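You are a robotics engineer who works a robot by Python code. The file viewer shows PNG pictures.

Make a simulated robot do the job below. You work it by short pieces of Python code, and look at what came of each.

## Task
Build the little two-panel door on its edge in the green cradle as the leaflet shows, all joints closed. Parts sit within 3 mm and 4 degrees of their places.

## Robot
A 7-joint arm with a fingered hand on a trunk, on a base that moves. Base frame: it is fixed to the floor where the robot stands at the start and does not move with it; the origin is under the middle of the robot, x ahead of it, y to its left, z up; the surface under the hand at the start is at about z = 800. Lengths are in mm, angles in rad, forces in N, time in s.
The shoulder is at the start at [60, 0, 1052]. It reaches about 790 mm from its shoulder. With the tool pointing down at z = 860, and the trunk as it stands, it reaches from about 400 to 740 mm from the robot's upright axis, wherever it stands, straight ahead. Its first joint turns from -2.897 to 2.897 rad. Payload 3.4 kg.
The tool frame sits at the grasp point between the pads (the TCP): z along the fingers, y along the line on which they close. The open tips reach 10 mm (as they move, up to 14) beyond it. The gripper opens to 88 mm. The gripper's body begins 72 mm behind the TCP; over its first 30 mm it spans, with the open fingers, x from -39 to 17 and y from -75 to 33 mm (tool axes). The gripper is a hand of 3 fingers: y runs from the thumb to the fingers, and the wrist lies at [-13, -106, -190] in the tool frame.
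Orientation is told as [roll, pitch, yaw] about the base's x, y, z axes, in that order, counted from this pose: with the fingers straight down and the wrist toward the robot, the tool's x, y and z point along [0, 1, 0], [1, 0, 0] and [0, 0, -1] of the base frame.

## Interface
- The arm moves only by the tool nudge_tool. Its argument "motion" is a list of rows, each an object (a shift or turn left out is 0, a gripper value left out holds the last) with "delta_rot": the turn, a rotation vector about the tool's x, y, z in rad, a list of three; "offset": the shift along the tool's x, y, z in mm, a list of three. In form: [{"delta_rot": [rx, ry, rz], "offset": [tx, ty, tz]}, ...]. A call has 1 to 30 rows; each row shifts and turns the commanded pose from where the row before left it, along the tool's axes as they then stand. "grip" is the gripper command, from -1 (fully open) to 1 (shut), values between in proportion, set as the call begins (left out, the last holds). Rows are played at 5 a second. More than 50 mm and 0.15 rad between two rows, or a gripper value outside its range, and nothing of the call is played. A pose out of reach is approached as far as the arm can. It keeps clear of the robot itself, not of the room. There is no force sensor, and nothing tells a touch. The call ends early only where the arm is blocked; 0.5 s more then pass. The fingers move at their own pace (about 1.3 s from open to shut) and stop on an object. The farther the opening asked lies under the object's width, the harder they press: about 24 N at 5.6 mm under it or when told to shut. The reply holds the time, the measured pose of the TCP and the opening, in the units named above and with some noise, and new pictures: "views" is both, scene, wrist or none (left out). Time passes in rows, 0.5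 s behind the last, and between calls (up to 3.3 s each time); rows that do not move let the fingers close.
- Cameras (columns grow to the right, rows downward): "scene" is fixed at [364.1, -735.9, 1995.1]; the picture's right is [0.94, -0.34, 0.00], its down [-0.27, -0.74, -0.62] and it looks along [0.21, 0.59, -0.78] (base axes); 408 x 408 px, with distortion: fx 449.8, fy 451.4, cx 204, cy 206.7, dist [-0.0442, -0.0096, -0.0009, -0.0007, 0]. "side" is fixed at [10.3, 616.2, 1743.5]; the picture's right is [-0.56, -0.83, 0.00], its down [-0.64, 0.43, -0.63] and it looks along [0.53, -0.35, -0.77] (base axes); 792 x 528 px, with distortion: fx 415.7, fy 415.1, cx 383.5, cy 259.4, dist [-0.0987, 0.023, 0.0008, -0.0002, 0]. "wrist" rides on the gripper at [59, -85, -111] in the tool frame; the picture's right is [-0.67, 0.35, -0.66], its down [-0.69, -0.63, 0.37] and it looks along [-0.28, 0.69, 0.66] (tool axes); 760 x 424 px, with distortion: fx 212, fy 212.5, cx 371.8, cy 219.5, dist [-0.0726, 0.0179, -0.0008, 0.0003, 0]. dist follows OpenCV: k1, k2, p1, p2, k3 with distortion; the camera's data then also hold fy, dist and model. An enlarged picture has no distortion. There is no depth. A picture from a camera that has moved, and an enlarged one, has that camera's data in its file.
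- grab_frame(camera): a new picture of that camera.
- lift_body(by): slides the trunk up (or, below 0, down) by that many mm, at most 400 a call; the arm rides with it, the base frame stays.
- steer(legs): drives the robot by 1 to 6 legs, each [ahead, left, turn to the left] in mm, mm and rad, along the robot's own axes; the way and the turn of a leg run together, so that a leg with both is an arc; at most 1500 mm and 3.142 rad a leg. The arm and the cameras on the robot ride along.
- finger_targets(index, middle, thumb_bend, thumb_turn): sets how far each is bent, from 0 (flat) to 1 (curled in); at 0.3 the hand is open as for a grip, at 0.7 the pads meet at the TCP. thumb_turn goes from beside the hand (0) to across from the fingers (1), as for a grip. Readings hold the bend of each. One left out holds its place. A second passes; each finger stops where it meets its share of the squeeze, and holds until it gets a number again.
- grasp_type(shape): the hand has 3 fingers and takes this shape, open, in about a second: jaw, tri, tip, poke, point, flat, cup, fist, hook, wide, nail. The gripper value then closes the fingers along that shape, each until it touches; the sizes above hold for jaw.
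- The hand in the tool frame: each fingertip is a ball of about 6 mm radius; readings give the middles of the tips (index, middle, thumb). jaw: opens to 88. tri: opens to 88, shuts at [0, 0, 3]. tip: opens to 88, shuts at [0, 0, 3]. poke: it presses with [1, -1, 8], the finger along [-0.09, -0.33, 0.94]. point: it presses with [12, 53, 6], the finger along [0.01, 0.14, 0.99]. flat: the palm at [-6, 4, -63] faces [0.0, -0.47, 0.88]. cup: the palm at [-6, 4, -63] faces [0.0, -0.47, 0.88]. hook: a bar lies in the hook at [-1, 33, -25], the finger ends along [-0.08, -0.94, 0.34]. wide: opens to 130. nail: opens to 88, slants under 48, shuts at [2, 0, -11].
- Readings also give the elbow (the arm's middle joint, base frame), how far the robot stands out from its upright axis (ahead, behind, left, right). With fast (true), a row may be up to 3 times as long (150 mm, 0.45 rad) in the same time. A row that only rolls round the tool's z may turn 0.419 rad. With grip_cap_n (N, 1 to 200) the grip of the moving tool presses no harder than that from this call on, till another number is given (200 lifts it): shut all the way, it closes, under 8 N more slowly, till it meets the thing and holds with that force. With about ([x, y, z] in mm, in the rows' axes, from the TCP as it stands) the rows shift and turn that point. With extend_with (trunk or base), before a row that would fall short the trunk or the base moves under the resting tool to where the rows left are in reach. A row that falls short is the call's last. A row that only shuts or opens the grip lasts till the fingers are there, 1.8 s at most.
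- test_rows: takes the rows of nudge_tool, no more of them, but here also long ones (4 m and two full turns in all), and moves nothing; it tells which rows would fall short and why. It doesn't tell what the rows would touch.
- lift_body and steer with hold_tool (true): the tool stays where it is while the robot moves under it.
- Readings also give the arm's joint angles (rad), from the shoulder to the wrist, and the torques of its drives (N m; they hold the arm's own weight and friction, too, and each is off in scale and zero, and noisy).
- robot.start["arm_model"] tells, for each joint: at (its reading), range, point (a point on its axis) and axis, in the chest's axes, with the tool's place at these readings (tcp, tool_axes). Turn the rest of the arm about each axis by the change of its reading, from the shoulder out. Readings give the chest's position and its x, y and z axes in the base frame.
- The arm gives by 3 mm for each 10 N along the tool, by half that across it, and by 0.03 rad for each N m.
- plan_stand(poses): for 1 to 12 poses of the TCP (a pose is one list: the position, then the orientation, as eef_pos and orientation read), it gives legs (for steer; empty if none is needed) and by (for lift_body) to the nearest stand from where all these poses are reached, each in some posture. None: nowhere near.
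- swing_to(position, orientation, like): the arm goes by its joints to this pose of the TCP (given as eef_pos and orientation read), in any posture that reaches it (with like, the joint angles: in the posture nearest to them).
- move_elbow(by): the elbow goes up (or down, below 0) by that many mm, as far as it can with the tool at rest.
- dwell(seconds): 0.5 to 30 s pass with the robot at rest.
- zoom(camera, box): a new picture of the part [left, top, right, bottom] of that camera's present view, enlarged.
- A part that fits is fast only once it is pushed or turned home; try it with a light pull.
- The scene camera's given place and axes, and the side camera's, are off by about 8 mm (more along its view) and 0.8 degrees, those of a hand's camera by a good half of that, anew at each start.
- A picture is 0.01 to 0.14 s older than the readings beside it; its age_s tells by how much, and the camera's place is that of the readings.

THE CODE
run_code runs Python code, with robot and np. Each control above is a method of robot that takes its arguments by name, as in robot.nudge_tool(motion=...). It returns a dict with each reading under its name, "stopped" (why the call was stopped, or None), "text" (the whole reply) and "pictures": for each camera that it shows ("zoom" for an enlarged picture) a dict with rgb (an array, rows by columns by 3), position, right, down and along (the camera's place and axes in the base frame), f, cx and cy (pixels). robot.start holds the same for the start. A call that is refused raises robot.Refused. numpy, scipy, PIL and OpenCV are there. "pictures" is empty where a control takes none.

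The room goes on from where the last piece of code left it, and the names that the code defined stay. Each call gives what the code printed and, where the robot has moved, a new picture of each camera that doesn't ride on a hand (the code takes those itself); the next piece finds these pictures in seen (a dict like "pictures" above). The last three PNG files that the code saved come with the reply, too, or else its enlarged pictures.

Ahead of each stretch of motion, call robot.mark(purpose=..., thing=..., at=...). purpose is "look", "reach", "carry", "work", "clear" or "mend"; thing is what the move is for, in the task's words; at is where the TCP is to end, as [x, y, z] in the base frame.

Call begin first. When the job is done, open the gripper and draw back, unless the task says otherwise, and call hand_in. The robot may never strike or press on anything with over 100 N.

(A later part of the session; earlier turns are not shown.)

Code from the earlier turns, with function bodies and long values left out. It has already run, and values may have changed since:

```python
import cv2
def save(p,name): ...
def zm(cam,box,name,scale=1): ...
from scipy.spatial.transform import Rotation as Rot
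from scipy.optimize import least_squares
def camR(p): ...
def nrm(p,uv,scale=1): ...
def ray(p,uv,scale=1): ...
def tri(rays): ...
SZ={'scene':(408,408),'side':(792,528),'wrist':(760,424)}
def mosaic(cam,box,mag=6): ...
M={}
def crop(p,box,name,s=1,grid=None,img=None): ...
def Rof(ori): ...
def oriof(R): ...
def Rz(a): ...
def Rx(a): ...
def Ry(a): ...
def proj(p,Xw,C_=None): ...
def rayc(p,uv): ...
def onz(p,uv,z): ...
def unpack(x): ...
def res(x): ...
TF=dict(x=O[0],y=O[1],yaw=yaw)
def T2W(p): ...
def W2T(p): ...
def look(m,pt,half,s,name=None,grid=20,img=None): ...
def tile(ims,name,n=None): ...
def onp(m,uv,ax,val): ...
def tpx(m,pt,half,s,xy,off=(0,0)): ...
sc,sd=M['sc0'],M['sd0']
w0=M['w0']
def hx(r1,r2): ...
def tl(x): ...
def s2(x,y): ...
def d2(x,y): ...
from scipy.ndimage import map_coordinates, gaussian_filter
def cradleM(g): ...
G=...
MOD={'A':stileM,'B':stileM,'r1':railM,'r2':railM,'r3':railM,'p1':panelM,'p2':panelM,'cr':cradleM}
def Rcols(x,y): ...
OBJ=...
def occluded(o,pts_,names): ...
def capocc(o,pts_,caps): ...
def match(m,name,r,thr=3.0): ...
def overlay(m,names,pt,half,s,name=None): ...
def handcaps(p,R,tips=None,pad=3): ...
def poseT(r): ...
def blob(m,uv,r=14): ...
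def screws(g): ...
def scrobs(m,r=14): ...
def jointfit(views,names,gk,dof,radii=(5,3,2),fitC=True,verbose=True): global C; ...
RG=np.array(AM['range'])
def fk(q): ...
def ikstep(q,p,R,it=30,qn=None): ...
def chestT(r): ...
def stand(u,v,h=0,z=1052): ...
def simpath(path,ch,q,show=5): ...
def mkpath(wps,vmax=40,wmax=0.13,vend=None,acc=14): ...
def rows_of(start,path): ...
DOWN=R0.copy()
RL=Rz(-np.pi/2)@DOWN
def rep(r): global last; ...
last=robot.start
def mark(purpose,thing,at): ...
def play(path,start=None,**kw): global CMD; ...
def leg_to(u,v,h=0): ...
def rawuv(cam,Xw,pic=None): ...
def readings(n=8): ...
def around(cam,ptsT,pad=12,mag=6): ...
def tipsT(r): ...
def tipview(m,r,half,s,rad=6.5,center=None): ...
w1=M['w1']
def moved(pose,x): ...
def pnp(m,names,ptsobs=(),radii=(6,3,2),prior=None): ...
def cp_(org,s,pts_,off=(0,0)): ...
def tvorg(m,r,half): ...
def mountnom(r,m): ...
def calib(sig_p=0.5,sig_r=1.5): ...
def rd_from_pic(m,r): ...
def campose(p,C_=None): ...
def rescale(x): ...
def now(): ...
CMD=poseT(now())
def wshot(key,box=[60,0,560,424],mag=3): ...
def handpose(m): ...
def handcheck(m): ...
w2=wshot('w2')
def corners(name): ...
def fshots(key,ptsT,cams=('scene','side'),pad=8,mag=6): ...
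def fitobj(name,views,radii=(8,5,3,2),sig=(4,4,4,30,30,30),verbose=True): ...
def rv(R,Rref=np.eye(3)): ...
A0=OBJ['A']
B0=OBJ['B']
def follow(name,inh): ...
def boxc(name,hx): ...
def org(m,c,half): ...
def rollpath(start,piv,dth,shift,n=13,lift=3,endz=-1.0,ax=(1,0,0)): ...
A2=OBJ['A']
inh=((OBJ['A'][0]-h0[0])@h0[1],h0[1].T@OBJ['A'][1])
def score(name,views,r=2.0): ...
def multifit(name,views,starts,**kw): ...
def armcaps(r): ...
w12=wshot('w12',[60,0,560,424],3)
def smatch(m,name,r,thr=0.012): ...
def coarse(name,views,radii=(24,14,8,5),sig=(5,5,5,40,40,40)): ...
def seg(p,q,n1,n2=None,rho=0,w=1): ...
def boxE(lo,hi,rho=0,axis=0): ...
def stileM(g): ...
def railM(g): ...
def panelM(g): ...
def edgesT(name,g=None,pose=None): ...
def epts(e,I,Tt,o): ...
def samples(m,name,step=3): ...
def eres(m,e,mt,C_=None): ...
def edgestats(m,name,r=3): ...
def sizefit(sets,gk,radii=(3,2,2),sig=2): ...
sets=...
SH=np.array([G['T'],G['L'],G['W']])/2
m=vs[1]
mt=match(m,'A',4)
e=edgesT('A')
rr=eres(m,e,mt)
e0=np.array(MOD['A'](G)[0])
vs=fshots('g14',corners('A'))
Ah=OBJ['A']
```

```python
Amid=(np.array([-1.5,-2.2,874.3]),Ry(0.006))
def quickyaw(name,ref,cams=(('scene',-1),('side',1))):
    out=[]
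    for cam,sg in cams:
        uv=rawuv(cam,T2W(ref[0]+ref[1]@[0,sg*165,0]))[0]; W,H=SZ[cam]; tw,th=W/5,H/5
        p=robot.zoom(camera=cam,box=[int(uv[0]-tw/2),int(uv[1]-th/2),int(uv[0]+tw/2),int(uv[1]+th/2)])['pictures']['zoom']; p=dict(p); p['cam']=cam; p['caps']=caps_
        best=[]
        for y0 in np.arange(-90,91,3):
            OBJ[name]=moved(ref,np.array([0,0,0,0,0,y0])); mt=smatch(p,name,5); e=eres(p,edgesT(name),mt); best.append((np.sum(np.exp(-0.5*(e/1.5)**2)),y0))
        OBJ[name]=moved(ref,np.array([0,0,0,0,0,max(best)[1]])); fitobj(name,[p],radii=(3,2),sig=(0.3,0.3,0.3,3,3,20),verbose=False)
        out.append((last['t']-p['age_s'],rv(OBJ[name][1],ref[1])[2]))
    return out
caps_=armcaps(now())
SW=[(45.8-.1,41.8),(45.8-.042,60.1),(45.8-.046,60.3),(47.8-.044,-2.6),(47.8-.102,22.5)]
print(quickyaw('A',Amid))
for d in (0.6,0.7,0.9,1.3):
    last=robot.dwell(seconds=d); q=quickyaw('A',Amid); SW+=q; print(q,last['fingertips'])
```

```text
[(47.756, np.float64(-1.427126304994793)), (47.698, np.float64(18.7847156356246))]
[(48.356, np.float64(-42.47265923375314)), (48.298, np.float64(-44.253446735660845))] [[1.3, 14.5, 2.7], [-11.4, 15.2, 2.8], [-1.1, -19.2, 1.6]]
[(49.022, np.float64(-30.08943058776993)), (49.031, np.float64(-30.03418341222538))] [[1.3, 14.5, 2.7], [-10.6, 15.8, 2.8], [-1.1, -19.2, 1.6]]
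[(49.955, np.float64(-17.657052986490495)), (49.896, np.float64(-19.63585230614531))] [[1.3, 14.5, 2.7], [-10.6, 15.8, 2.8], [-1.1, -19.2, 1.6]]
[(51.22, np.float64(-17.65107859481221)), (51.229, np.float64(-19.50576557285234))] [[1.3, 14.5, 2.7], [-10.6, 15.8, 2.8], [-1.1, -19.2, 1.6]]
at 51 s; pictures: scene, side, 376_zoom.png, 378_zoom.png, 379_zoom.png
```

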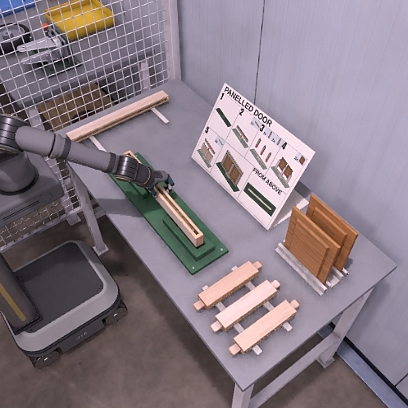

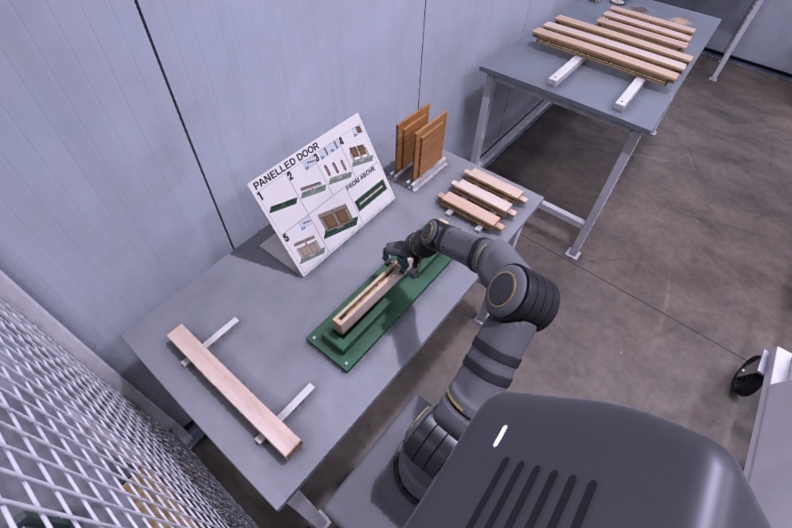

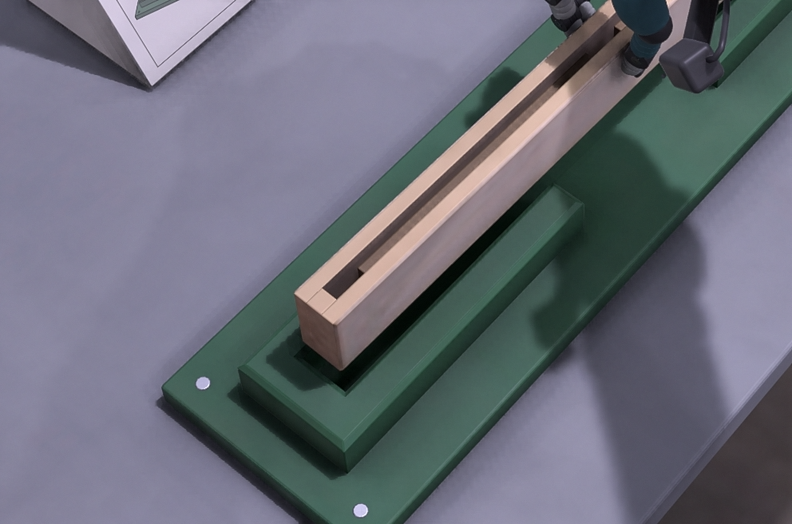

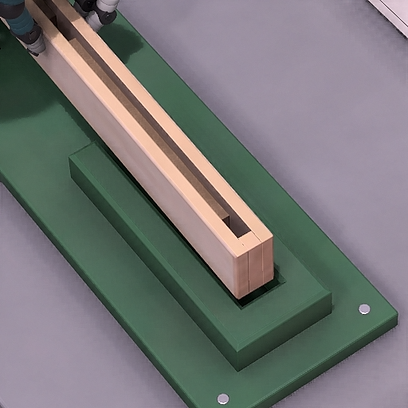

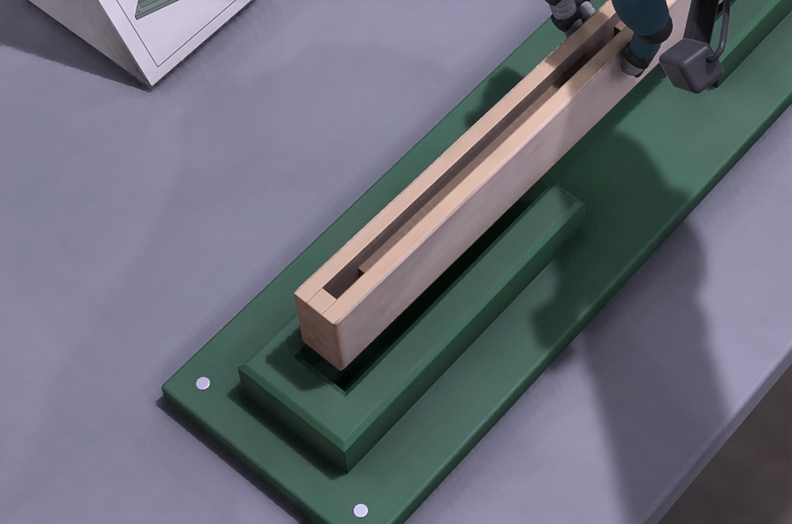

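```python
def jointheld(name,fixed,wm,static,radii=(4,3,2),sig=(4,4,4,30,30,30)):
    """pose of a held part and of the hand camera together"""
    if 'poseT' not in wm:
        o,R=campose(wm); wm['poseT']=(W2T(o),Rz(-TF['yaw'])@R)
    c0=wm['poseT']
    for r in radii:
        p0=OBJ[name]; cc=wm['poseT']; mts=[(m,match(m,name,r)) for m in fixed]; mw=match(wm,name,r*1.5); ms=[(edgesT(n),match(wm,n,r*1.5)) for n in static]
        d0=np.r_[cc[0]-c0[0],rv(cc[1],c0[1])]
        def f(x):
            wm['poseT']=moved(cc,x[6:]); e=edgesT(name,None,moved(p0,x[:6]))
            return np.concatenate([eres(m,e,mt) for m,mt in mts]+[eres(wm,e,mw)*0.6]+[eres(wm,es,mt)*0.6 for es,mt in ms]+[x[:6]/np.array(sig),(x[6:]+d0)/[2,2,2,5,5,5]])
        s=least_squares(f,np.zeros(12),loss='cauchy',f_scale=0.6,x_scale=[1,1,1,5,5,5]*2); f(s.x); OBJ[name]=moved(p0,s.x[:6])
    e=edgesT(name); print(name,'n',[len(mt[0]) for m,mt in mts],len(mw[0]),[len(mt[0]) for _,mt in ms],'med',[np.median(np.abs(eres(m,e,mt))).round(2) if len(mt[0]) else None for m,mt in mts+[(wm,mw)]],'sd',np.sqrt(np.diag(np.linalg.inv(s.jac.T@s.jac)))[:6])
    print('   pos',OBJ[name][0]); handcheck(wm)
vs=fshots('g15',corners('A')); w15=wshot('w15')
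fitobj('A',vs,radii=(4,3,2)); print(rv(OBJ['A'][1]))
pnp(w15,['cr','A'],radii=(10,6,4))
jointheld('A',vs,w15,['cr']); print(rv(OBJ['A'][1])); print(boxc('A',SH))
pA=OBJ['A'][0]; e1=OBJ['A'][1]@[0,210,0]
tile([overlay(vs[0],['A','cr'],pA-e1,90,4),overlay(vs[1],['A','cr'],pA+e1,120,3),overlay(w15,['A','cr'],pA,1000,0.5)],'a.png',2)
```

```text
A n [517, 476] med [np.float64(0.49), np.float64(0.55)] sd [0.16 0.21 0.37 1.69 2.05 0.8 ] pos [ -6.47   2.44 887.72]
[-18.82  -5.64 -21.79]
pnp n 570 med 0.72 sd [0.23 0.14 0.1  0.58 1.12 0.22]
A n [507, 473] 215 [352] med [np.float64(0.48), np.float64(0.55), np.float64(1.13)] sd [0.12 0.19 0.27 2.   1.84 0.9 ]
   pos [ -6.15   2.41 886.88]
hand by picture [  1.34  -1.25 884.62] minus reading [ 0.7  -1.03  1.33] [18.05  0.72  5.69]
[-13.04  -3.36 -19.53]
[[ -24.01 -217.04  867.23]
 [ -24.16 -216.45  912.14]
 [ -15.43  221.81  861.52]
 [ -15.58  222.39  906.43]
 [   3.28 -217.57  867.33]
 [   3.13 -216.99  912.24]
 [  11.86  221.27  861.62]
 [  11.71  221.86  906.53]]
at 51 s; pictures: a.png
```

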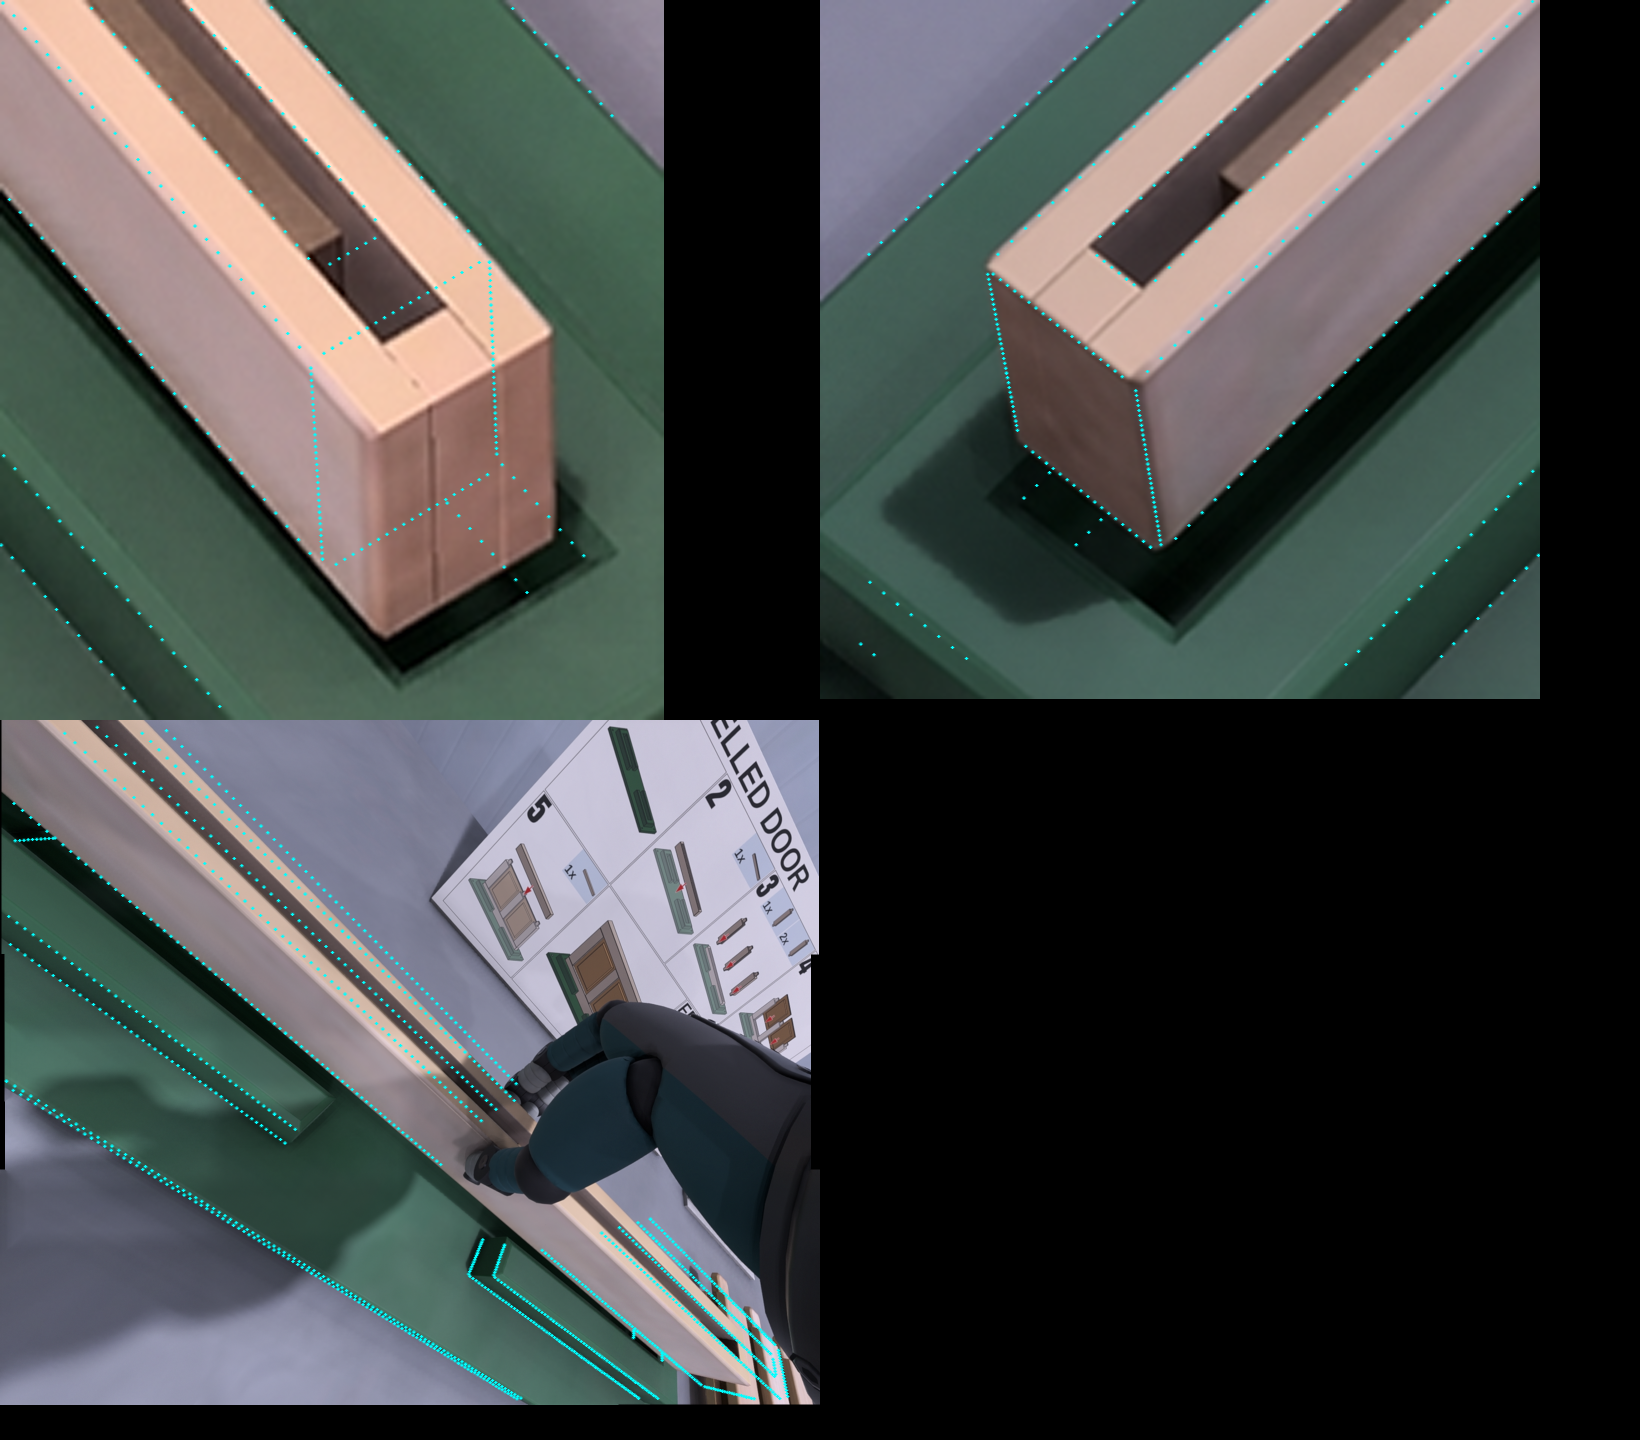

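```python
import inspect
def samples(m,name,step=3,nmax=None):
    e=edgesT(name); o=W2T(campose(m)[0]); I=[];Tt=[]
    nmax=nmax or (400 if step!=3 else (60 if m['cam']=='wrist' else 32))
    for i,(p,q,n1,n2,_) in enumerate(e):
        L=np.linalg.norm(q-p); n=min(nmax,max(2,int(L/(step if L>60 else step/2)))); ts=(np.arange(n)+.5)/n
        v=o-(p+q)/2; v/=np.linalg.norm(v)
        if max(n1@v,n2@v)<0.06: continue
        I+=[i]*n;Tt+=list(ts)
    I=np.array(I,int);Tt=np.array(Tt); P0=e[I,0]+(e[I,1]-e[I,0])*Tt[:,None]; Pp=epts(e,I,Tt,o)[0]
    ok=~occluded(o,P0,list(OBJ))
    if name=='cr' or m['cam']=='wrist': ok&=~capocc(o,Pp,m.get('caps',[]))
    oo,R=campose(m); ok&=((T2W(Pp)-oo)@R[:,2])>20
    uv=proj(m,T2W(Pp)); h,w=m['rgb'].shape[:2]; ok&=(uv[:,0]>12)&(uv[:,1]>12)&(uv[:,0]<w-12)&(uv[:,1]<h-12)
    if name!='cr':
        if 'woodd' not in m:
            a=gaussian_filter(m['rgb'].astype(np.float32),(1,1,0)); wd=(((2*a[...,0]-a[...,1]-a[...,2])/(a.sum(2)+40))>0.045).astype(np.uint8)
            m['woodd']=cv2.dilate(cv2.morphologyEx(wd,cv2.MORPH_OPEN,np.ones((7,7),np.uint8)),np.ones((7,7),np.uint8))
        inw=np.zeros(len(I),bool); inw[ok]=m['woodd'][uv[ok,1].round().astype(int),uv[ok,0].round().astype(int)]>0
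        ok&=inw|~capocc(o,Pp,m.get('caps',[]))
    return e,I[ok],Tt[ok],Pp[ok],uv[ok]
OBJ['A']=moved(Amid,np.array([0,0,0,0,0,-18.5]))
coarse('A',vs,radii=(8,5),sig=(2,2,2,10,10,10)); fitobj('A',vs,radii=(3,2),sig=(1,1,1,10,10,10)); print(rv(OBJ['A'][1]))
for v in vs: print(v['cam']); edgestats(v,'A')
w15.pop('poseT'); pnp(w15,['A'],radii=(10,6,4)); handcheck(w15)
jointheld('A',vs,w15,['cr'],radii=(3,2)); print(rv(OBJ['A'][1])); print(boxc('A',SH))
pA=OBJ['A'][0]; e1=OBJ['A'][1]@[0,210,0]
tile([overlay(vs[0],['A','cr'],pA-e1,90,4),overlay(vs[1],['A','cr'],pA+e1,120,3),overlay(w15,['A','cr'],pA,1000,0.5)],'a.png',2)
```

```text
coarse [92, 101] 0.48 [ -0.65  -1.61 874.21]
A n [224, 166] med [np.float64(0.29), np.float64(0.34)] sd [0.07 0.07 0.12 0.7  3.05 0.48] pos [ -0.59  -1.81 873.39]
[ -2.02   6.15 -18.94]
scene
   [   0.  -219.5  -22.5] 16 [-0.11 -0.06 -0.02]
   [   0.  -219.5   22.5] 16 [0.32 0.35 0.36]
   [  0.  219.5  22.5] 16 [-0.22 -0.14 -0.08]
   [-13.6   0.  -22.5] 24 [-0.25 -0.17 -0.09]
   [-13.6   0.   22.5] 20 [-0.65 -0.61 -0.52]
   [13.6  0.  22.5] 26 [0.3  0.6  0.73]
   [ -13.6 -219.5    0. ] 27 [0.35 0.41 0.47]
   [-13.6 219.5   0. ] 5 [0.79 1.01 1.12]
   [  13.6 -219.5    0. ] 27 [-0.4  -0.03  0.54]
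   [-5.   0.  22.5] 21 [-0.24 -0.19  0.03]
   [   0.  -208.9   22.5] 5 [-0.12 -0.11 -0.1 ]
   [ 5.   0.  22.5] 22 [-0.04  0.03  0.1 ]
   [  0.  208.9  22.5] 5 [-0.09 -0.06 -0.03]
side
   [   0.  -219.5   22.5] 16 [1.33 1.37 1.4 ]
   [  0.  219.5 -22.5] 16 [-0.16 -0.12 -0.1 ]
   [  0.  219.5  22.5] 16 [-0.    0.03  0.05]
   [-13.6   0.  -22.5] 19 [-0.52 -0.36 -0.2 ]
   [-13.6   0.   22.5] 19 [-0.95 -0.87  0.49]
   [13.6  0.  22.5] 20 [0.58 0.71 0.87]
   [-13.6 219.5   0. ] 27 [1.03 1.04 1.05]
   [ 13.6 219.5   0. ] 26 [-0.37 -0.27 -0.21]
   [-5.   0.  22.5] 19 [-0.49 -0.35  0.15]
   [ 5.   0.  22.5] 19 [-0.22 -0.13 -0.05]
   [  0.  208.9  22.5] 5 [0.36 0.38 0.41]
pnp n 249 med 0.27 sd [0.33 1.   0.12 0.93 1.98 0.7 ]
hand by picture [  1.77  -0.38 884.14] minus reading [ 1.13 -0.15  0.85] [-0.38 -0.2   1.08]
A n [225, 167] 252 [264] med [np.float64(0.27), np.float64(0.34), np.float64(0.28)] sd [0.06 0.07 0.11 0.63 1.94 0.39]
   pos [ -0.64  -1.8  873.38]
hand by picture [  1.63   0.18 884.28] minus reading [0.98 0.41 0.99] [-0.48  3.32  0.63]
[ -1.83   9.4  -19.01]
[[ -18.67 -221.03  851.48]
 [ -18.25 -220.95  896.39]
 [ -10.33  217.86  850.64]
 [  -9.91  217.94  895.55]
 [   8.62 -221.55  851.22]
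 [   9.04 -221.47  896.13]
 [  16.96  217.34  850.38]
 [  17.38  217.42  895.29]]
at 51 s; pictures: a.png
```

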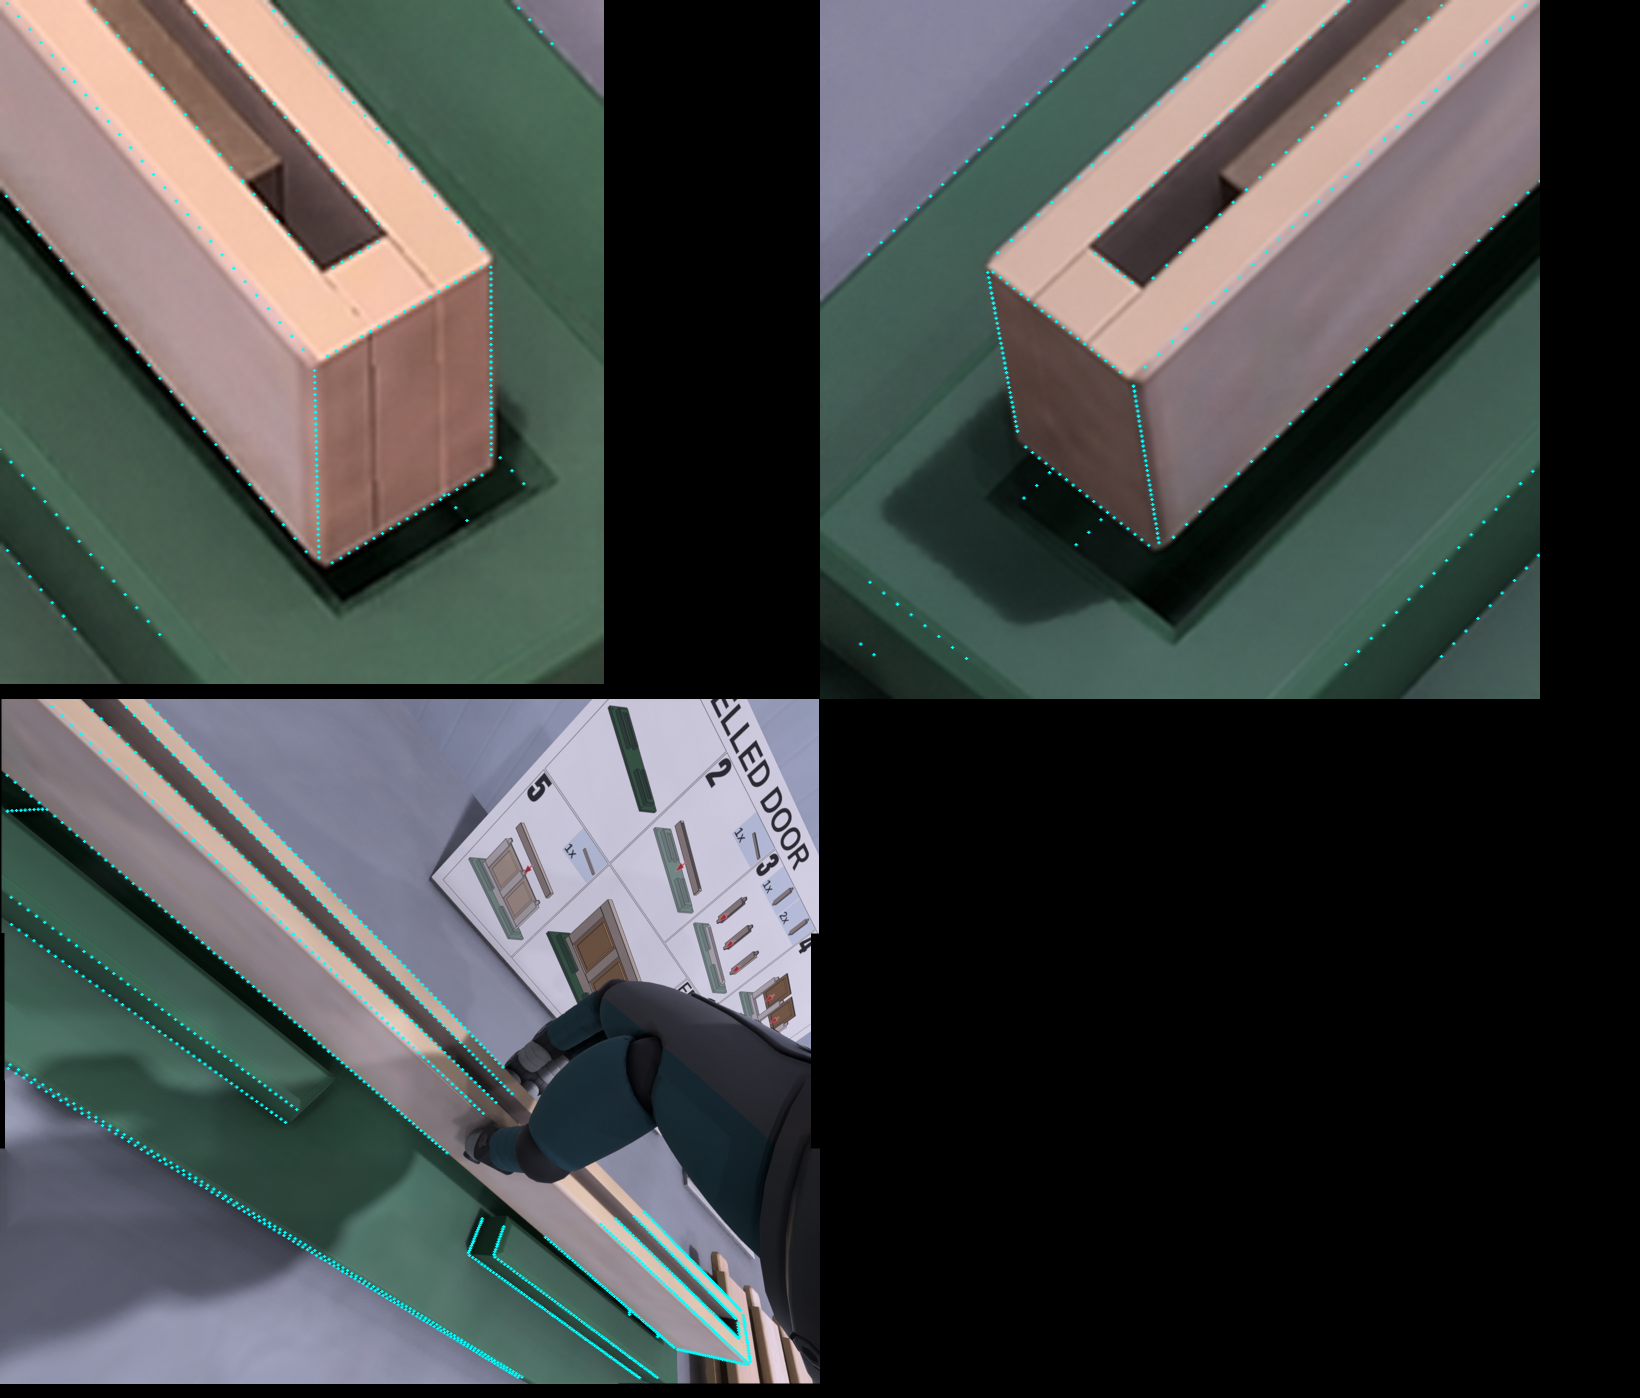

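```python
def handfor(name,target,base=None):
    """commanded hand pose that brings the held part to target"""
    p,R=base or CMD; po,Ro=OBJ[name]; D=target[1]@Ro.T
    return target[0]+D@(p-po),D@R
def lerp(a,b,ts):
    d=Rot.from_matrix(b[1]@a[1].T).as_rotvec(); return [(a[0]+(b[0]-a[0])*t,Rot.from_rotvec(d*t).as_matrix()@a[1]) for t in ts]
def smooth(n): t=np.arange(1,n+1)/n; return t*t*(3-2*t)
def up(pose,dz,d=(0,0)): return (pose[0]+[d[0],d[1],dz],pose[1])
zA=G['zp']+G['W']/2
h1=handfor('A',(np.array([0,0,868.]),np.eye(3)))
path=lerp(CMD,h1,smooth(6))+[up(h1,-d) for d in (1.5,3.5,5.5,8,11,15,20,25,28.5,30.5,31.5)]
r=play(path)
OBJ['A']=(np.array([0,0,zA]),np.eye(3))
vs=fshots('g16',corners('A')); fitobj('A',vs,radii=(4,3,2),sig=(2,2,2,10,10,10)); print(zA,rv(OBJ['A'][1]))
tile([overlay(v,['A'],OBJ['A'][0],h,800/(2*h)) for v,h in zip(vs,(400,450))],'a.png')
```

```text
t 54.8 stopped None | T pos [  0.77   2.2  848.9 ] | width 18.1 bend [0.62, 0.61, 0.6, 1.0] | q [ 1.6   0.87  0.84  1.72 -0.07  0.43 -1.03] | tq [-0.95 -9.66  3.53 -3.56  0.13 -0.07  0.07]
   tips [[1.3, 14.5, 2.7], [-10.6, 15.8, 2.8], [-1.1, -19.2, 1.6]] base [-412.17  333.33] 0.008 chest z 1051.3
   rows 17 miss [ 0.29 -0.9   1.77] mrad [ 4.25  0.49 -1.03]
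A n [177, 144] med [np.float64(0.3), np.float64(0.37)] sd [0.12 0.08 0.14 0.64 5.77 0.42] pos [ -0.47  -0.22 838.94]
838.5648250843233 [-1.53 -1.9  -0.87]
at 55 s; pictures: scene, side, a.png
```

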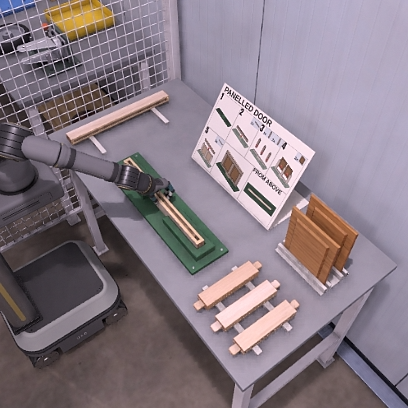

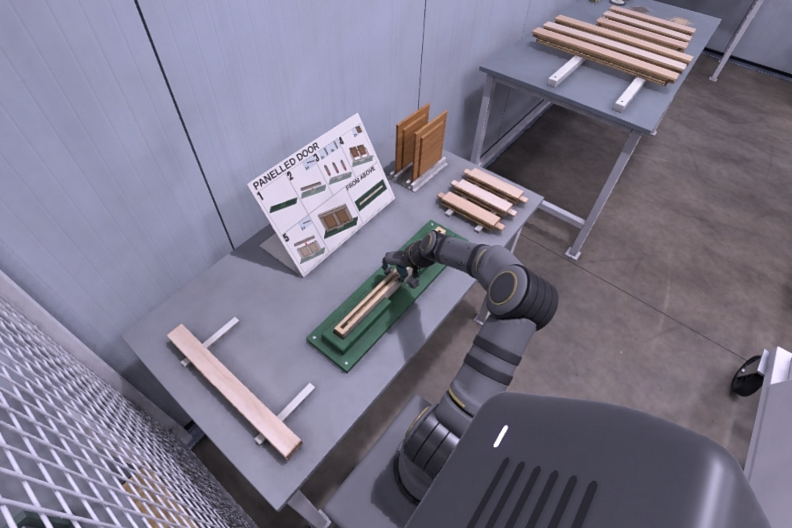

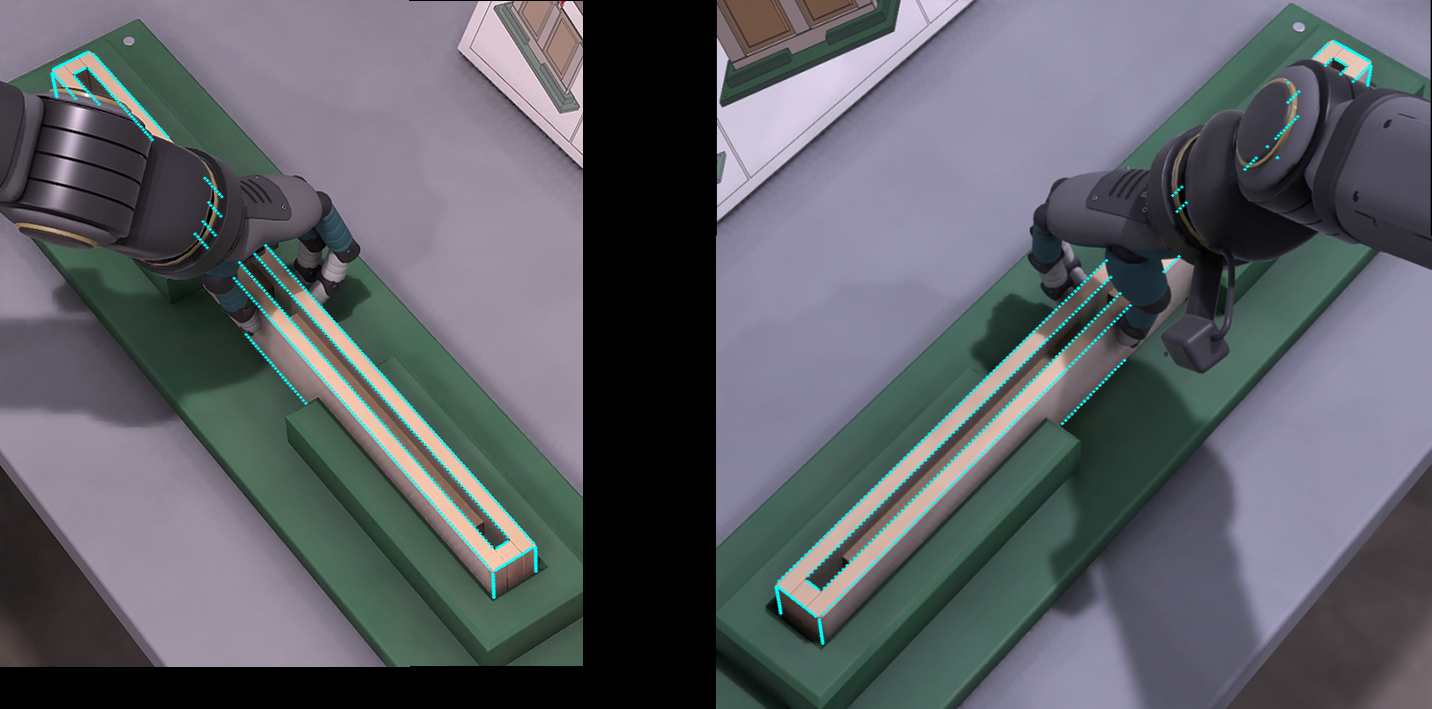

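```python
RR=Rz(np.pi/2)@DOWN; RH=Ry(-np.pi/2)@RR; print(RR,RH)
vR=(G['L']-G['W'])/2; zS=zA+0.3+G['W']/2; zR=zS+G['Lr']/2; print(vR,zS,zR)
def railpath(g,Rg,vt,flip=0,zc=1012,hover=9):
    hvp=np.array([-6.,vt,zR+G['tl']+hover])
    w=[(g,Rg),(g+[0,0,55],Rg)]
    for t in (0.25,0.5,0.75):
        R=Ry(-np.pi/2*t)@Rz(flip*np.pi*t)@Rg
        w.append((np.array([g[0]+(hvp[0]-g[0])*t,g[1]+(vt-g[1])*t*0.95,g[2]+55+(zc-g[2]-55)*min(1,np.sqrt(t/0.6))]),R))
    w+=[(hvp+[0,0,14],RH),(hvp,RH)]
    return w
for su,sv in [(-490,-330)]:
    ch2=stand(su,sv)
    pre=(np.array([-10,-369.5,930.]),RL); chn=chestT(last)
    pre0=(chn[0]+chn[1]@(pre[0]-ch2[0]),chn[1]@pre[1]); print('pre0',pre0[0])
    q,e=simpath(mkpath([CMD,up(CMD,50),pre0]),chn,last['joint angles'],5)
    q,e=simpath(mkpath([pre,(np.array([-10,-369.5,840.]),RL)]),ch2,q,0)
    for fl in (1,-1):
        print('flip',fl); qq,e=simpath(mkpath(railpath(np.array([-10,-369.5,840.]),RL,vR,fl),vmax=45,wmax=0.14),ch2,q,3)
```

```text
[[-1.  0.  0.]
 [ 0.  1.  0.]
 [ 0.  0. -1.]] [[-0.  0.  1.]
 [ 0.  1.  0.]
 [-1.  0. -0.]]
197.02654207673507 861.3223800373654 955.8365692295386
pre0 [ 65.09 296.93 929.62]
0 [  0.   3. 859.] q [ 1.61  0.84  0.85  1.72 -0.06  0.44 -1.03] err 0.0 elb [-337.  124. 1209.] wr [-107.  -12. 1047.]
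5 [  6.  28. 915.] q [ 1.37  0.41  0.63  1.95  0.07  0.24 -0.49] err 0.0 elb [-309.  210. 1279.] wr [ -97.   60. 1104.]
10 [ 31. 141. 927.] q [-0.28  0.25 -0.65  2.11 -0.7   0.43  1.33] err 0.0 elb [-262.  339. 1297.] wr [ -33.  227. 1117.]
15 [ 63. 289. 930.] q [-0.62  0.48 -0.57  1.79 -0.46  1.04  1.9 ] err 0.0 elb [-226.  404. 1270.] wr [  48.  394. 1119.]
16 [ 65. 297. 930.] q [-0.64  0.5  -0.58  1.76 -0.44  1.07  1.92] err 0.0 elb [-224.  408. 1267.] wr [  52.  403. 1119.]
flip 1
0 [ -10. -370.  852.] q [-0.66  0.7  -0.61  1.79 -0.34  0.88  1.96] err 0.0 elb [-268. -231. 1233.] wr [ -23. -264. 1042.]
3 [ -10. -356.  923.] q [-0.86  0.46 -0.74  1.93 -0.52  0.85  1.95] err 0.0 elb [-322. -242. 1274.] wr [ -58. -249. 1106.]
6 [  -9. -282.  957.] q [-1.24  0.28 -0.87  2.13 -0.94  0.74  2.2 ] err 0.0 elb [-375. -253. 1297.] wr [-125. -193. 1118.]
9 [  -9. -210.  978.] q [-1.5   0.22 -0.93  2.24 -1.41  0.72  2.49] err 0.0 elb [-396. -256. 1302.] wr [-176. -153. 1106.]
12 [  -8. -146.  994.] q [-1.58  0.29 -0.87  2.28 -1.82  0.79  2.68] err 0.0 elb [-404. -236. 1296.] wr [-207. -124. 1081.]
15 [  -8.  -83. 1004.] q [-1.52  0.38 -0.74  2.25 -2.16  0.9   2.73] err 0.1 elb [-400. -211. 1284.] wr [-219. -103. 1054.]
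18 [  -7.  -21. 1010.] q [-1.46  0.5  -0.63  2.15 -2.36  1.    2.55] err 0.0 elb [-393. -185. 1267.] wr [-217.  -73. 1034.]
21 [  -7.   47. 1012.] q [-1.44  0.62 -0.58  2.   -2.54  0.99  2.32] err 0.0 elb [-387. -160. 1247.] wr [-207.  -38. 1023.]
24 [  -6.  145. 1011.] q [-1.48  0.85 -0.59  1.62 -2.43  0.78  1.86] err 0.0 elb [-391. -120. 1203.] wr [-201.   49. 1020.]
27 [  -6.  196. 1006.] q [-1.51  1.   -0.66  1.39 -2.37  0.6   1.54] err 0.0 elb [-393.  -99. 1169.] wr [-196.   91. 1018.]
29 [ -6. 197. 991.] q [-1.51  1.04 -0.67  1.38 -2.38  0.61  1.53] err 0.0 elb [-393.  -94. 1160.] wr [-196.   91. 1004.]
flip -1
0 [ -10. -370.  852.] q [-0.66  0.7  -0.61  1.79 -0.34  0.88  1.96] err 0.0 elb [-268. -231. 1233.] wr [ -23. -264. 1042.]
3 [ -10. -356.  923.] q [-0.75  0.56 -0.7   1.75 -0.28  1.08  2.04] err 0.0 elb [-297. -238. 1259.] wr [ -20. -255. 1115.]
6 [  -9. -282.  957.] q [-0.93  0.57 -0.79  1.62 -0.09  1.29  2.42] err 0.0 elb [-313. -216. 1258.] wr [ -19. -192. 1155.]
9 [  -9. -210.  978.] q [-1.12  0.66 -0.97  1.5   0.21  1.39  2.75] err 0.1 elb [-328. -186. 1247.] wr [ -25. -141. 1184.]
12 [  -8. -146.  994.] q [-1.38  0.87 -1.38  1.49  0.72  1.45  2.92] err 0.1 elb [-357. -137. 1214.] wr [ -46. -113. 1206.]
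15 [  -8.  -83. 1004.] q [-1.52  1.22 -1.74  1.55  1.31  1.55  3.  ] err 41.9 elb [-383.  -90. 1147.] wr [ -77.  -84. 1210.]
18 [  -7.  -21. 1010.] q [-1.71  1.18 -1.7   1.68  1.5   1.24  3.  ] err 126.0 elb [-428.  -90. 1156.] wr [-118.  -64. 1193.]
21 [  -7.   47. 1012.] q [-1.84  0.95 -1.43  1.74  1.55  0.63  3.  ] err 180.8 elb [-454. -115. 1199.] wr [-159.  -23. 1152.]
24 [  -6.  145. 1011.] q [-1.74  0.95 -1.09  1.59  2.65  0.23  2.7 ] err 0.0 elb [-436. -108. 1190.] wr [-181.   43. 1090.]
27 [  -6.  196. 1006.] q [-1.83  1.61 -1.54  1.4   2.86  0.23  3.  ] err 130.2 elb [-463.  -71. 1041.] wr [-194.   89. 1028.]
29 [ -6. 197. 991.] q [-1.83  1.75 -1.62  1.38  2.86  0.2   3.  ] err 185.8 elb [-461.  -74. 1008.] wr [-196.   92. 1005.]
at 55 s; pictures: none, as the robot has not moved
```

```python
def simall(path,ch,q):
    cp,cR=ch; Q=[np.array(q)];E=[];EL=[]
    for p,R in path:
        q,e,ps=ikstep(Q[-1],(p-cp)@cR,cR.T@R); Q.append(q);E.append(e);EL.append(cR@ps[3]+cp)
    Q=np.array(Q); return Q,max(E),np.array(EL)
def backpath(vt,g,Rg):
    s=np.array([-6.,vt,zR]); return [(s,RH),(s+[-45,0,0],RH),(np.array([-60,vt+(g[1]-vt)*0.45,zR+5]),Ry(-np.pi/4)@RR),(g+[-8,12,55],Rg),(g,Rg)]
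gs={'r1':np.array([-10,-369.5,840.]),'r2':np.array([-10,-449.5,840.]),'r3':np.array([-10,-529.4,840.])}
for su,sv,sz in [(-490,-330,1052),(-490,-330,950),(-500,-330,900),(-470,-300,950),(-500,-380,950)]:
    ch2=stand(su,sv,0,sz); print('stand',su,sv,sz)
    q=ikstep(np.array([-0.64,0.5,-0.58,1.76,-0.44,1.07,1.92]),(gs['r1']-ch2[0]),RL,100)[0]
    segs=[railpath(gs['r1'],RL,vR,1)+[(np.array([-6,vR,zR]),RH)],backpath(vR,gs['r3'],RR),railpath(gs['r3'],RR,0)+[(np.array([-6,0,zR]),RH)],backpath(0,gs['r2'],RR),railpath(gs['r2'],RR,-vR)+[(np.array([-6,-vR,zR]),RH)]]
    for w in segs:
        Q,e,EL=simall(mkpath(w,vmax=45,wmax=0.14),ch2,q); q=Q[-1]
        print('  n',len(Q)-1,'err %.0f'%e,'step %.2f'%np.abs(np.diff(Q,axis=0)).max(),'margin %.2f'%np.minimum(Q-RG[:,0],RG[:,1]-Q).min(),'end',q)
```

```text
stand -490 -330 1052
  n 31 err 0 step 0.16 margin 0.25 end [-1.48  1.13 -0.63  1.35 -2.37  0.66  1.55]
  n 23 err 0 step 0.99 margin 0.00 end [ 0.44  1.06 -0.33  1.05 -2.36 -1.55  0.69]
  n 19 err 0 step 0.46 margin 0.13 end [-0.74  0.62  0.03  2.15  0.13 -1.2  -1.63]
  n 18 err 0 step 0.54 margin 0.01 end [ 0.1   0.96 -0.58  1.37 -2.14 -1.48  0.62]
  n 17 err 0 step 0.29 margin 0.02 end [-0.51  0.5  -0.37  2.5  -0.46 -1.5  -1.34]
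stand -490 -330 950
  n 31 err 0 step 0.16 margin 0.34 end [-1.32  0.8  -0.37  1.39 -2.41  0.61  1.22]
  n 23 err 0 step 0.26 margin 0.07 end [ 0.25  0.98 -0.73  1.   -2.12 -1.84  0.71]
  n 19 err 0 step 0.62 margin 0.10 end [-0.68  0.28  0.1   2.19  0.16 -0.91 -1.7 ]
  n 18 err 0 step 0.65 margin 0.12 end [-1.96 -1.13 -1.84  1.33 -0.42  1.44 -1.61]
  n 17 err 0 step 0.28 margin 0.01 end [-1.73 -0.54 -1.57  2.55 -0.58 -0.81 -1.75]
stand -500 -330 900
  n 31 err 0 step 0.18 margin 0.40 end [-1.26  0.72 -0.32  1.33 -2.34  0.52  1.06]
  n 23 err 0 step 0.95 margin 0.13 end [-2.1  -1.18 -1.85  0.81 -0.46  1.79 -1.74]
  n 19 err 0 step 0.30 margin 0.11 end [-1.17  0.19 -0.45  2.13  0.13 -0.73 -1.59]
  n 18 err 0 step 0.28 margin 0.25 end [-2.04 -1.02 -1.89  1.19 -0.3   1.54 -1.62]
  n 17 err 0 step 0.26 margin 0.08 end [-1.54 -0.61 -1.3   2.48 -0.52 -0.59 -1.74]
stand -470 -300 950
  n 31 err 0 step 0.16 margin 0.23 end [-1.24  0.66 -0.22  1.61 -2.49  0.73  1.2 ]
  n 23 err 0 step 0.26 margin 0.06 end [ 0.34  0.98 -0.7   0.98 -2.17 -1.86  0.66]
  n 19 err 0 step 0.62 margin 0.07 end [-0.44  0.19  0.31  2.34  0.12 -0.95 -1.7 ]
  n 18 err 0 step 0.65 margin 0.01 end [-1.88 -1.11 -1.84  1.34 -0.41  1.47 -1.67]
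  n 17 err 60 step 0.30 margin 0.00 end [-1.29 -0.26 -1.28  2.57 -0.76 -0.98 -1.38]
stand -500 -380 950
  n 31 err 0 step 0.22 margin 0.47 end [-1.39  1.05 -0.58  1.03 -2.06  0.43  1.07]
  n 23 err 0 step 0.79 margin 0.14 end [ 0.09  0.92 -0.78  1.16 -2.09 -1.77  0.73]
  n 19 err 0 step 0.88 margin 0.17 end [-0.92  0.41 -0.08  2.    0.27 -0.85 -1.72]
  n 18 err 0 step 0.67 margin 0.24 end [-2.01 -1.11 -1.82  1.4  -0.42  1.35 -1.51]
  n 17 err 0 step 0.29 margin 0.09 end [-1.57  0.26 -1.29  2.47 -0.39 -1.1  -1.13]
at 55 s; pictures: none, as the robot has not moved
```

```python
RHL=Ry(-np.pi/2)@RL
def railpath(g,Rg,vt,flip=0,zc=1012,hover=9,uh=-9.):
    hvp=np.array([uh,vt,zR+G['tl']+hover]); Re=Ry(-np.pi/2)@Rz(flip*np.pi)@Rg
    w=[(g,Rg),(g+[0,0,50],Rg)]
    for t in (0.25,0.5,0.75):
        R=Ry(-np.pi/2*t)@Rz(flip*np.pi*t)@Rg
        w.append((np.array([g[0]+(hvp[0]-g[0])*t,g[1]+(vt-g[1])*t*0.95,g[2]+50+(zc-g[2]-50)*min(1,np.sqrt(t/0.6))]),R))
    return w+[(hvp+[0,0,14],Re),(hvp,Re)]
def backpath(vt,g,flip=0):
    s=np.array([-9.,vt,zR]); Re=Ry(-np.pi/2)@Rz(flip*np.pi)@RL; w=[(s,Re),(s+[-45,0,0],Re)]
    for t in (0.7,0.35): w.append((np.array([-20-50*t,g[1]+(vt-g[1])*t,905+60*t]),Ry(-np.pi/2*t)@Rz(flip*np.pi*t)@RL))
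    return w+[(g+[0,0,45],RL),(g,RL)]
for su,sv,sz in [(-490,-300,1052),(-470,-280,1052),(-490,-300,980),(-450,-300,1052),(-420,-330,1052)]:
    ch2=stand(su,sv,0,sz); print('stand',su,sv,sz)
    q=ikstep(np.array([-0.64,0.5,-0.58,1.76,-0.44,1.07,1.92]),(gs['r1']-ch2[0]),RL,100)[0]
    segs=[railpath(gs['r1'],RL,vR,1)+[(np.array([-9,vR,zR]),RH)],backpath(vR,gs['r3'],1),railpath(gs['r3'],RL,0)+[(np.array([-9,0,zR]),RHL)],backpath(0,gs['r2']),railpath(gs['r2'],RL,-vR)+[(np.array([-9,-vR,zR]),RHL)]]
    for w in segs:
        Q,e,EL=simall(mkpath(w,vmax=45,wmax=0.14),ch2,q); q=Q[-1]
        print('  n',len(Q)-1,'err %.0f'%e,'step %.2f'%np.abs(np.diff(Q,axis=0)).max(),'margin %.2f'%np.minimum(Q-RG[:,0],RG[:,1]-Q).min(),'end',q,EL[-1].round())
```

```text
stand -490 -300 1052
  n 31 err 0 step 0.18 margin 0.20 end [-1.47  1.03 -0.58  1.52 -2.49  0.76  1.61] [-386.  -67. 1163.]
  n 30 err 54 step 0.41 margin 0.00 end [ 0.82  0.8   0.67  1.73 -1.38  1.08  2.14] [-274. -437. 1215.]
  n 19 err 279 step 1.34 margin 0.00 end [-1.84  2.05 -1.74  1.41  0.54  1.14  3.  ] [-459.  -67.  937.]
  n 17 err 19 step 0.24 margin 0.00 end [-0.76  1.07 -1.13  1.8   0.42  0.7   1.22] [-238. -162. 1165.]
  n 17 err 2 step 0.25 margin 0.00 end [-2.08  2.06 -1.37  2.17  0.71  0.55  2.91] [-511.  -87.  924.]
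stand -470 -280 1052
  n 31 err 0 step 0.18 margin 0.08 end [-1.48  0.94 -0.53  1.67 -2.52  0.85  1.6 ] [-371.  -57. 1183.]
  n 30 err 146 step 0.29 margin 0.00 end [ 0.69  0.68  0.4   1.79 -1.24  0.9   2.09] [-256. -390. 1235.]
  n 19 err 342 step 1.46 margin 0.00 end [-1.97  2.06 -1.66  1.57  0.53  1.09  3.  ] [-467.  -54.  934.]
  n 17 err 16 step 0.26 margin 0.00 end [-0.74  1.02 -1.12  1.89  0.4   0.62  1.18] [-219. -150. 1177.]
  n 17 err 0 step 0.27 margin 0.00 end [-2.17  2.06 -1.3   2.28  0.76  0.52  2.89] [-510.  -77.  922.]
stand -490 -300 980
  n 31 err 0 step 0.15 margin 0.24 end [-1.31  0.77 -0.36  1.56 -2.53  0.72  1.36] [-365. -107. 1145.]
  n 30 err 51 step 0.32 margin 0.00 end [-2.02 -0.87 -2.01  1.71 -1.49  1.39  2.03] [-312. -476. 1137.]
  n 19 err 96 step 0.96 margin 0.00 end [-1.85  1.9  -1.78  1.48  0.44  1.09  2.95] [-465.  -53.  903.]
  n 17 err 0 step 0.26 margin 0.05 end [-0.82  0.91 -1.24  1.79  0.28  0.82  1.22] [-261. -169. 1132.]
  n 17 err 0 step 0.22 margin 0.09 end [-2.03  1.97 -1.57  2.24  0.75  0.52  2.65] [-504.  -70.  880.]
stand -450 -300 1052
  n 31 err 0 step 0.17 margin 0.08 end [-1.52  0.95 -0.51  1.62 -2.43  0.84  1.51] [-360.  -73. 1180.]
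  n 30 err 189 step 0.33 margin 0.00 end [-0.1   0.62 -0.49  1.91 -0.67  0.57  1.85] [-212. -300. 1246.]
  n 19 err 248 step 1.00 margin 0.00 end [-1.99  2.05 -1.69  1.52  0.52  1.17  3.  ] [-454.  -75.  935.]
  n 17 err 18 step 0.26 margin 0.00 end [-0.85  0.99 -1.16  1.99  0.41  0.61  1.2 ] [-217. -152. 1183.]
  n 17 err 0 step 0.26 margin 0.00 end [-2.27  2.06 -1.3   2.28  0.71  0.61  2.93] [-510. -107.  923.]
stand -420 -330 1052
  n 31 err 0 step 0.16 margin 0.10 end [-1.56  0.98 -0.47  1.54 -2.29  0.83  1.38] [-341.  -98. 1173.]
  n 30 err 247 step 0.40 margin 0.00 end [-0.43  0.62 -0.77  2.08 -0.47  0.48  1.77] [-193. -282. 1250.]
  n 19 err 242 step 1.46 margin 0.00 end [-2.01  2.05 -1.73  1.42  0.51  1.29  3.  ] [-429. -105.  938.]
  n 17 err 22 step 0.27 margin 0.00 end [-1.03  0.97 -1.21  2.14  0.43  0.6   1.23] [-217. -158. 1189.]
  n 17 err 0 step 0.25 margin 0.01 end [-2.4   2.04 -1.31  2.26  0.64  0.75  2.98] [-505. -152.  927.]
at 55 s; pictures: none, as the robot has not moved
```

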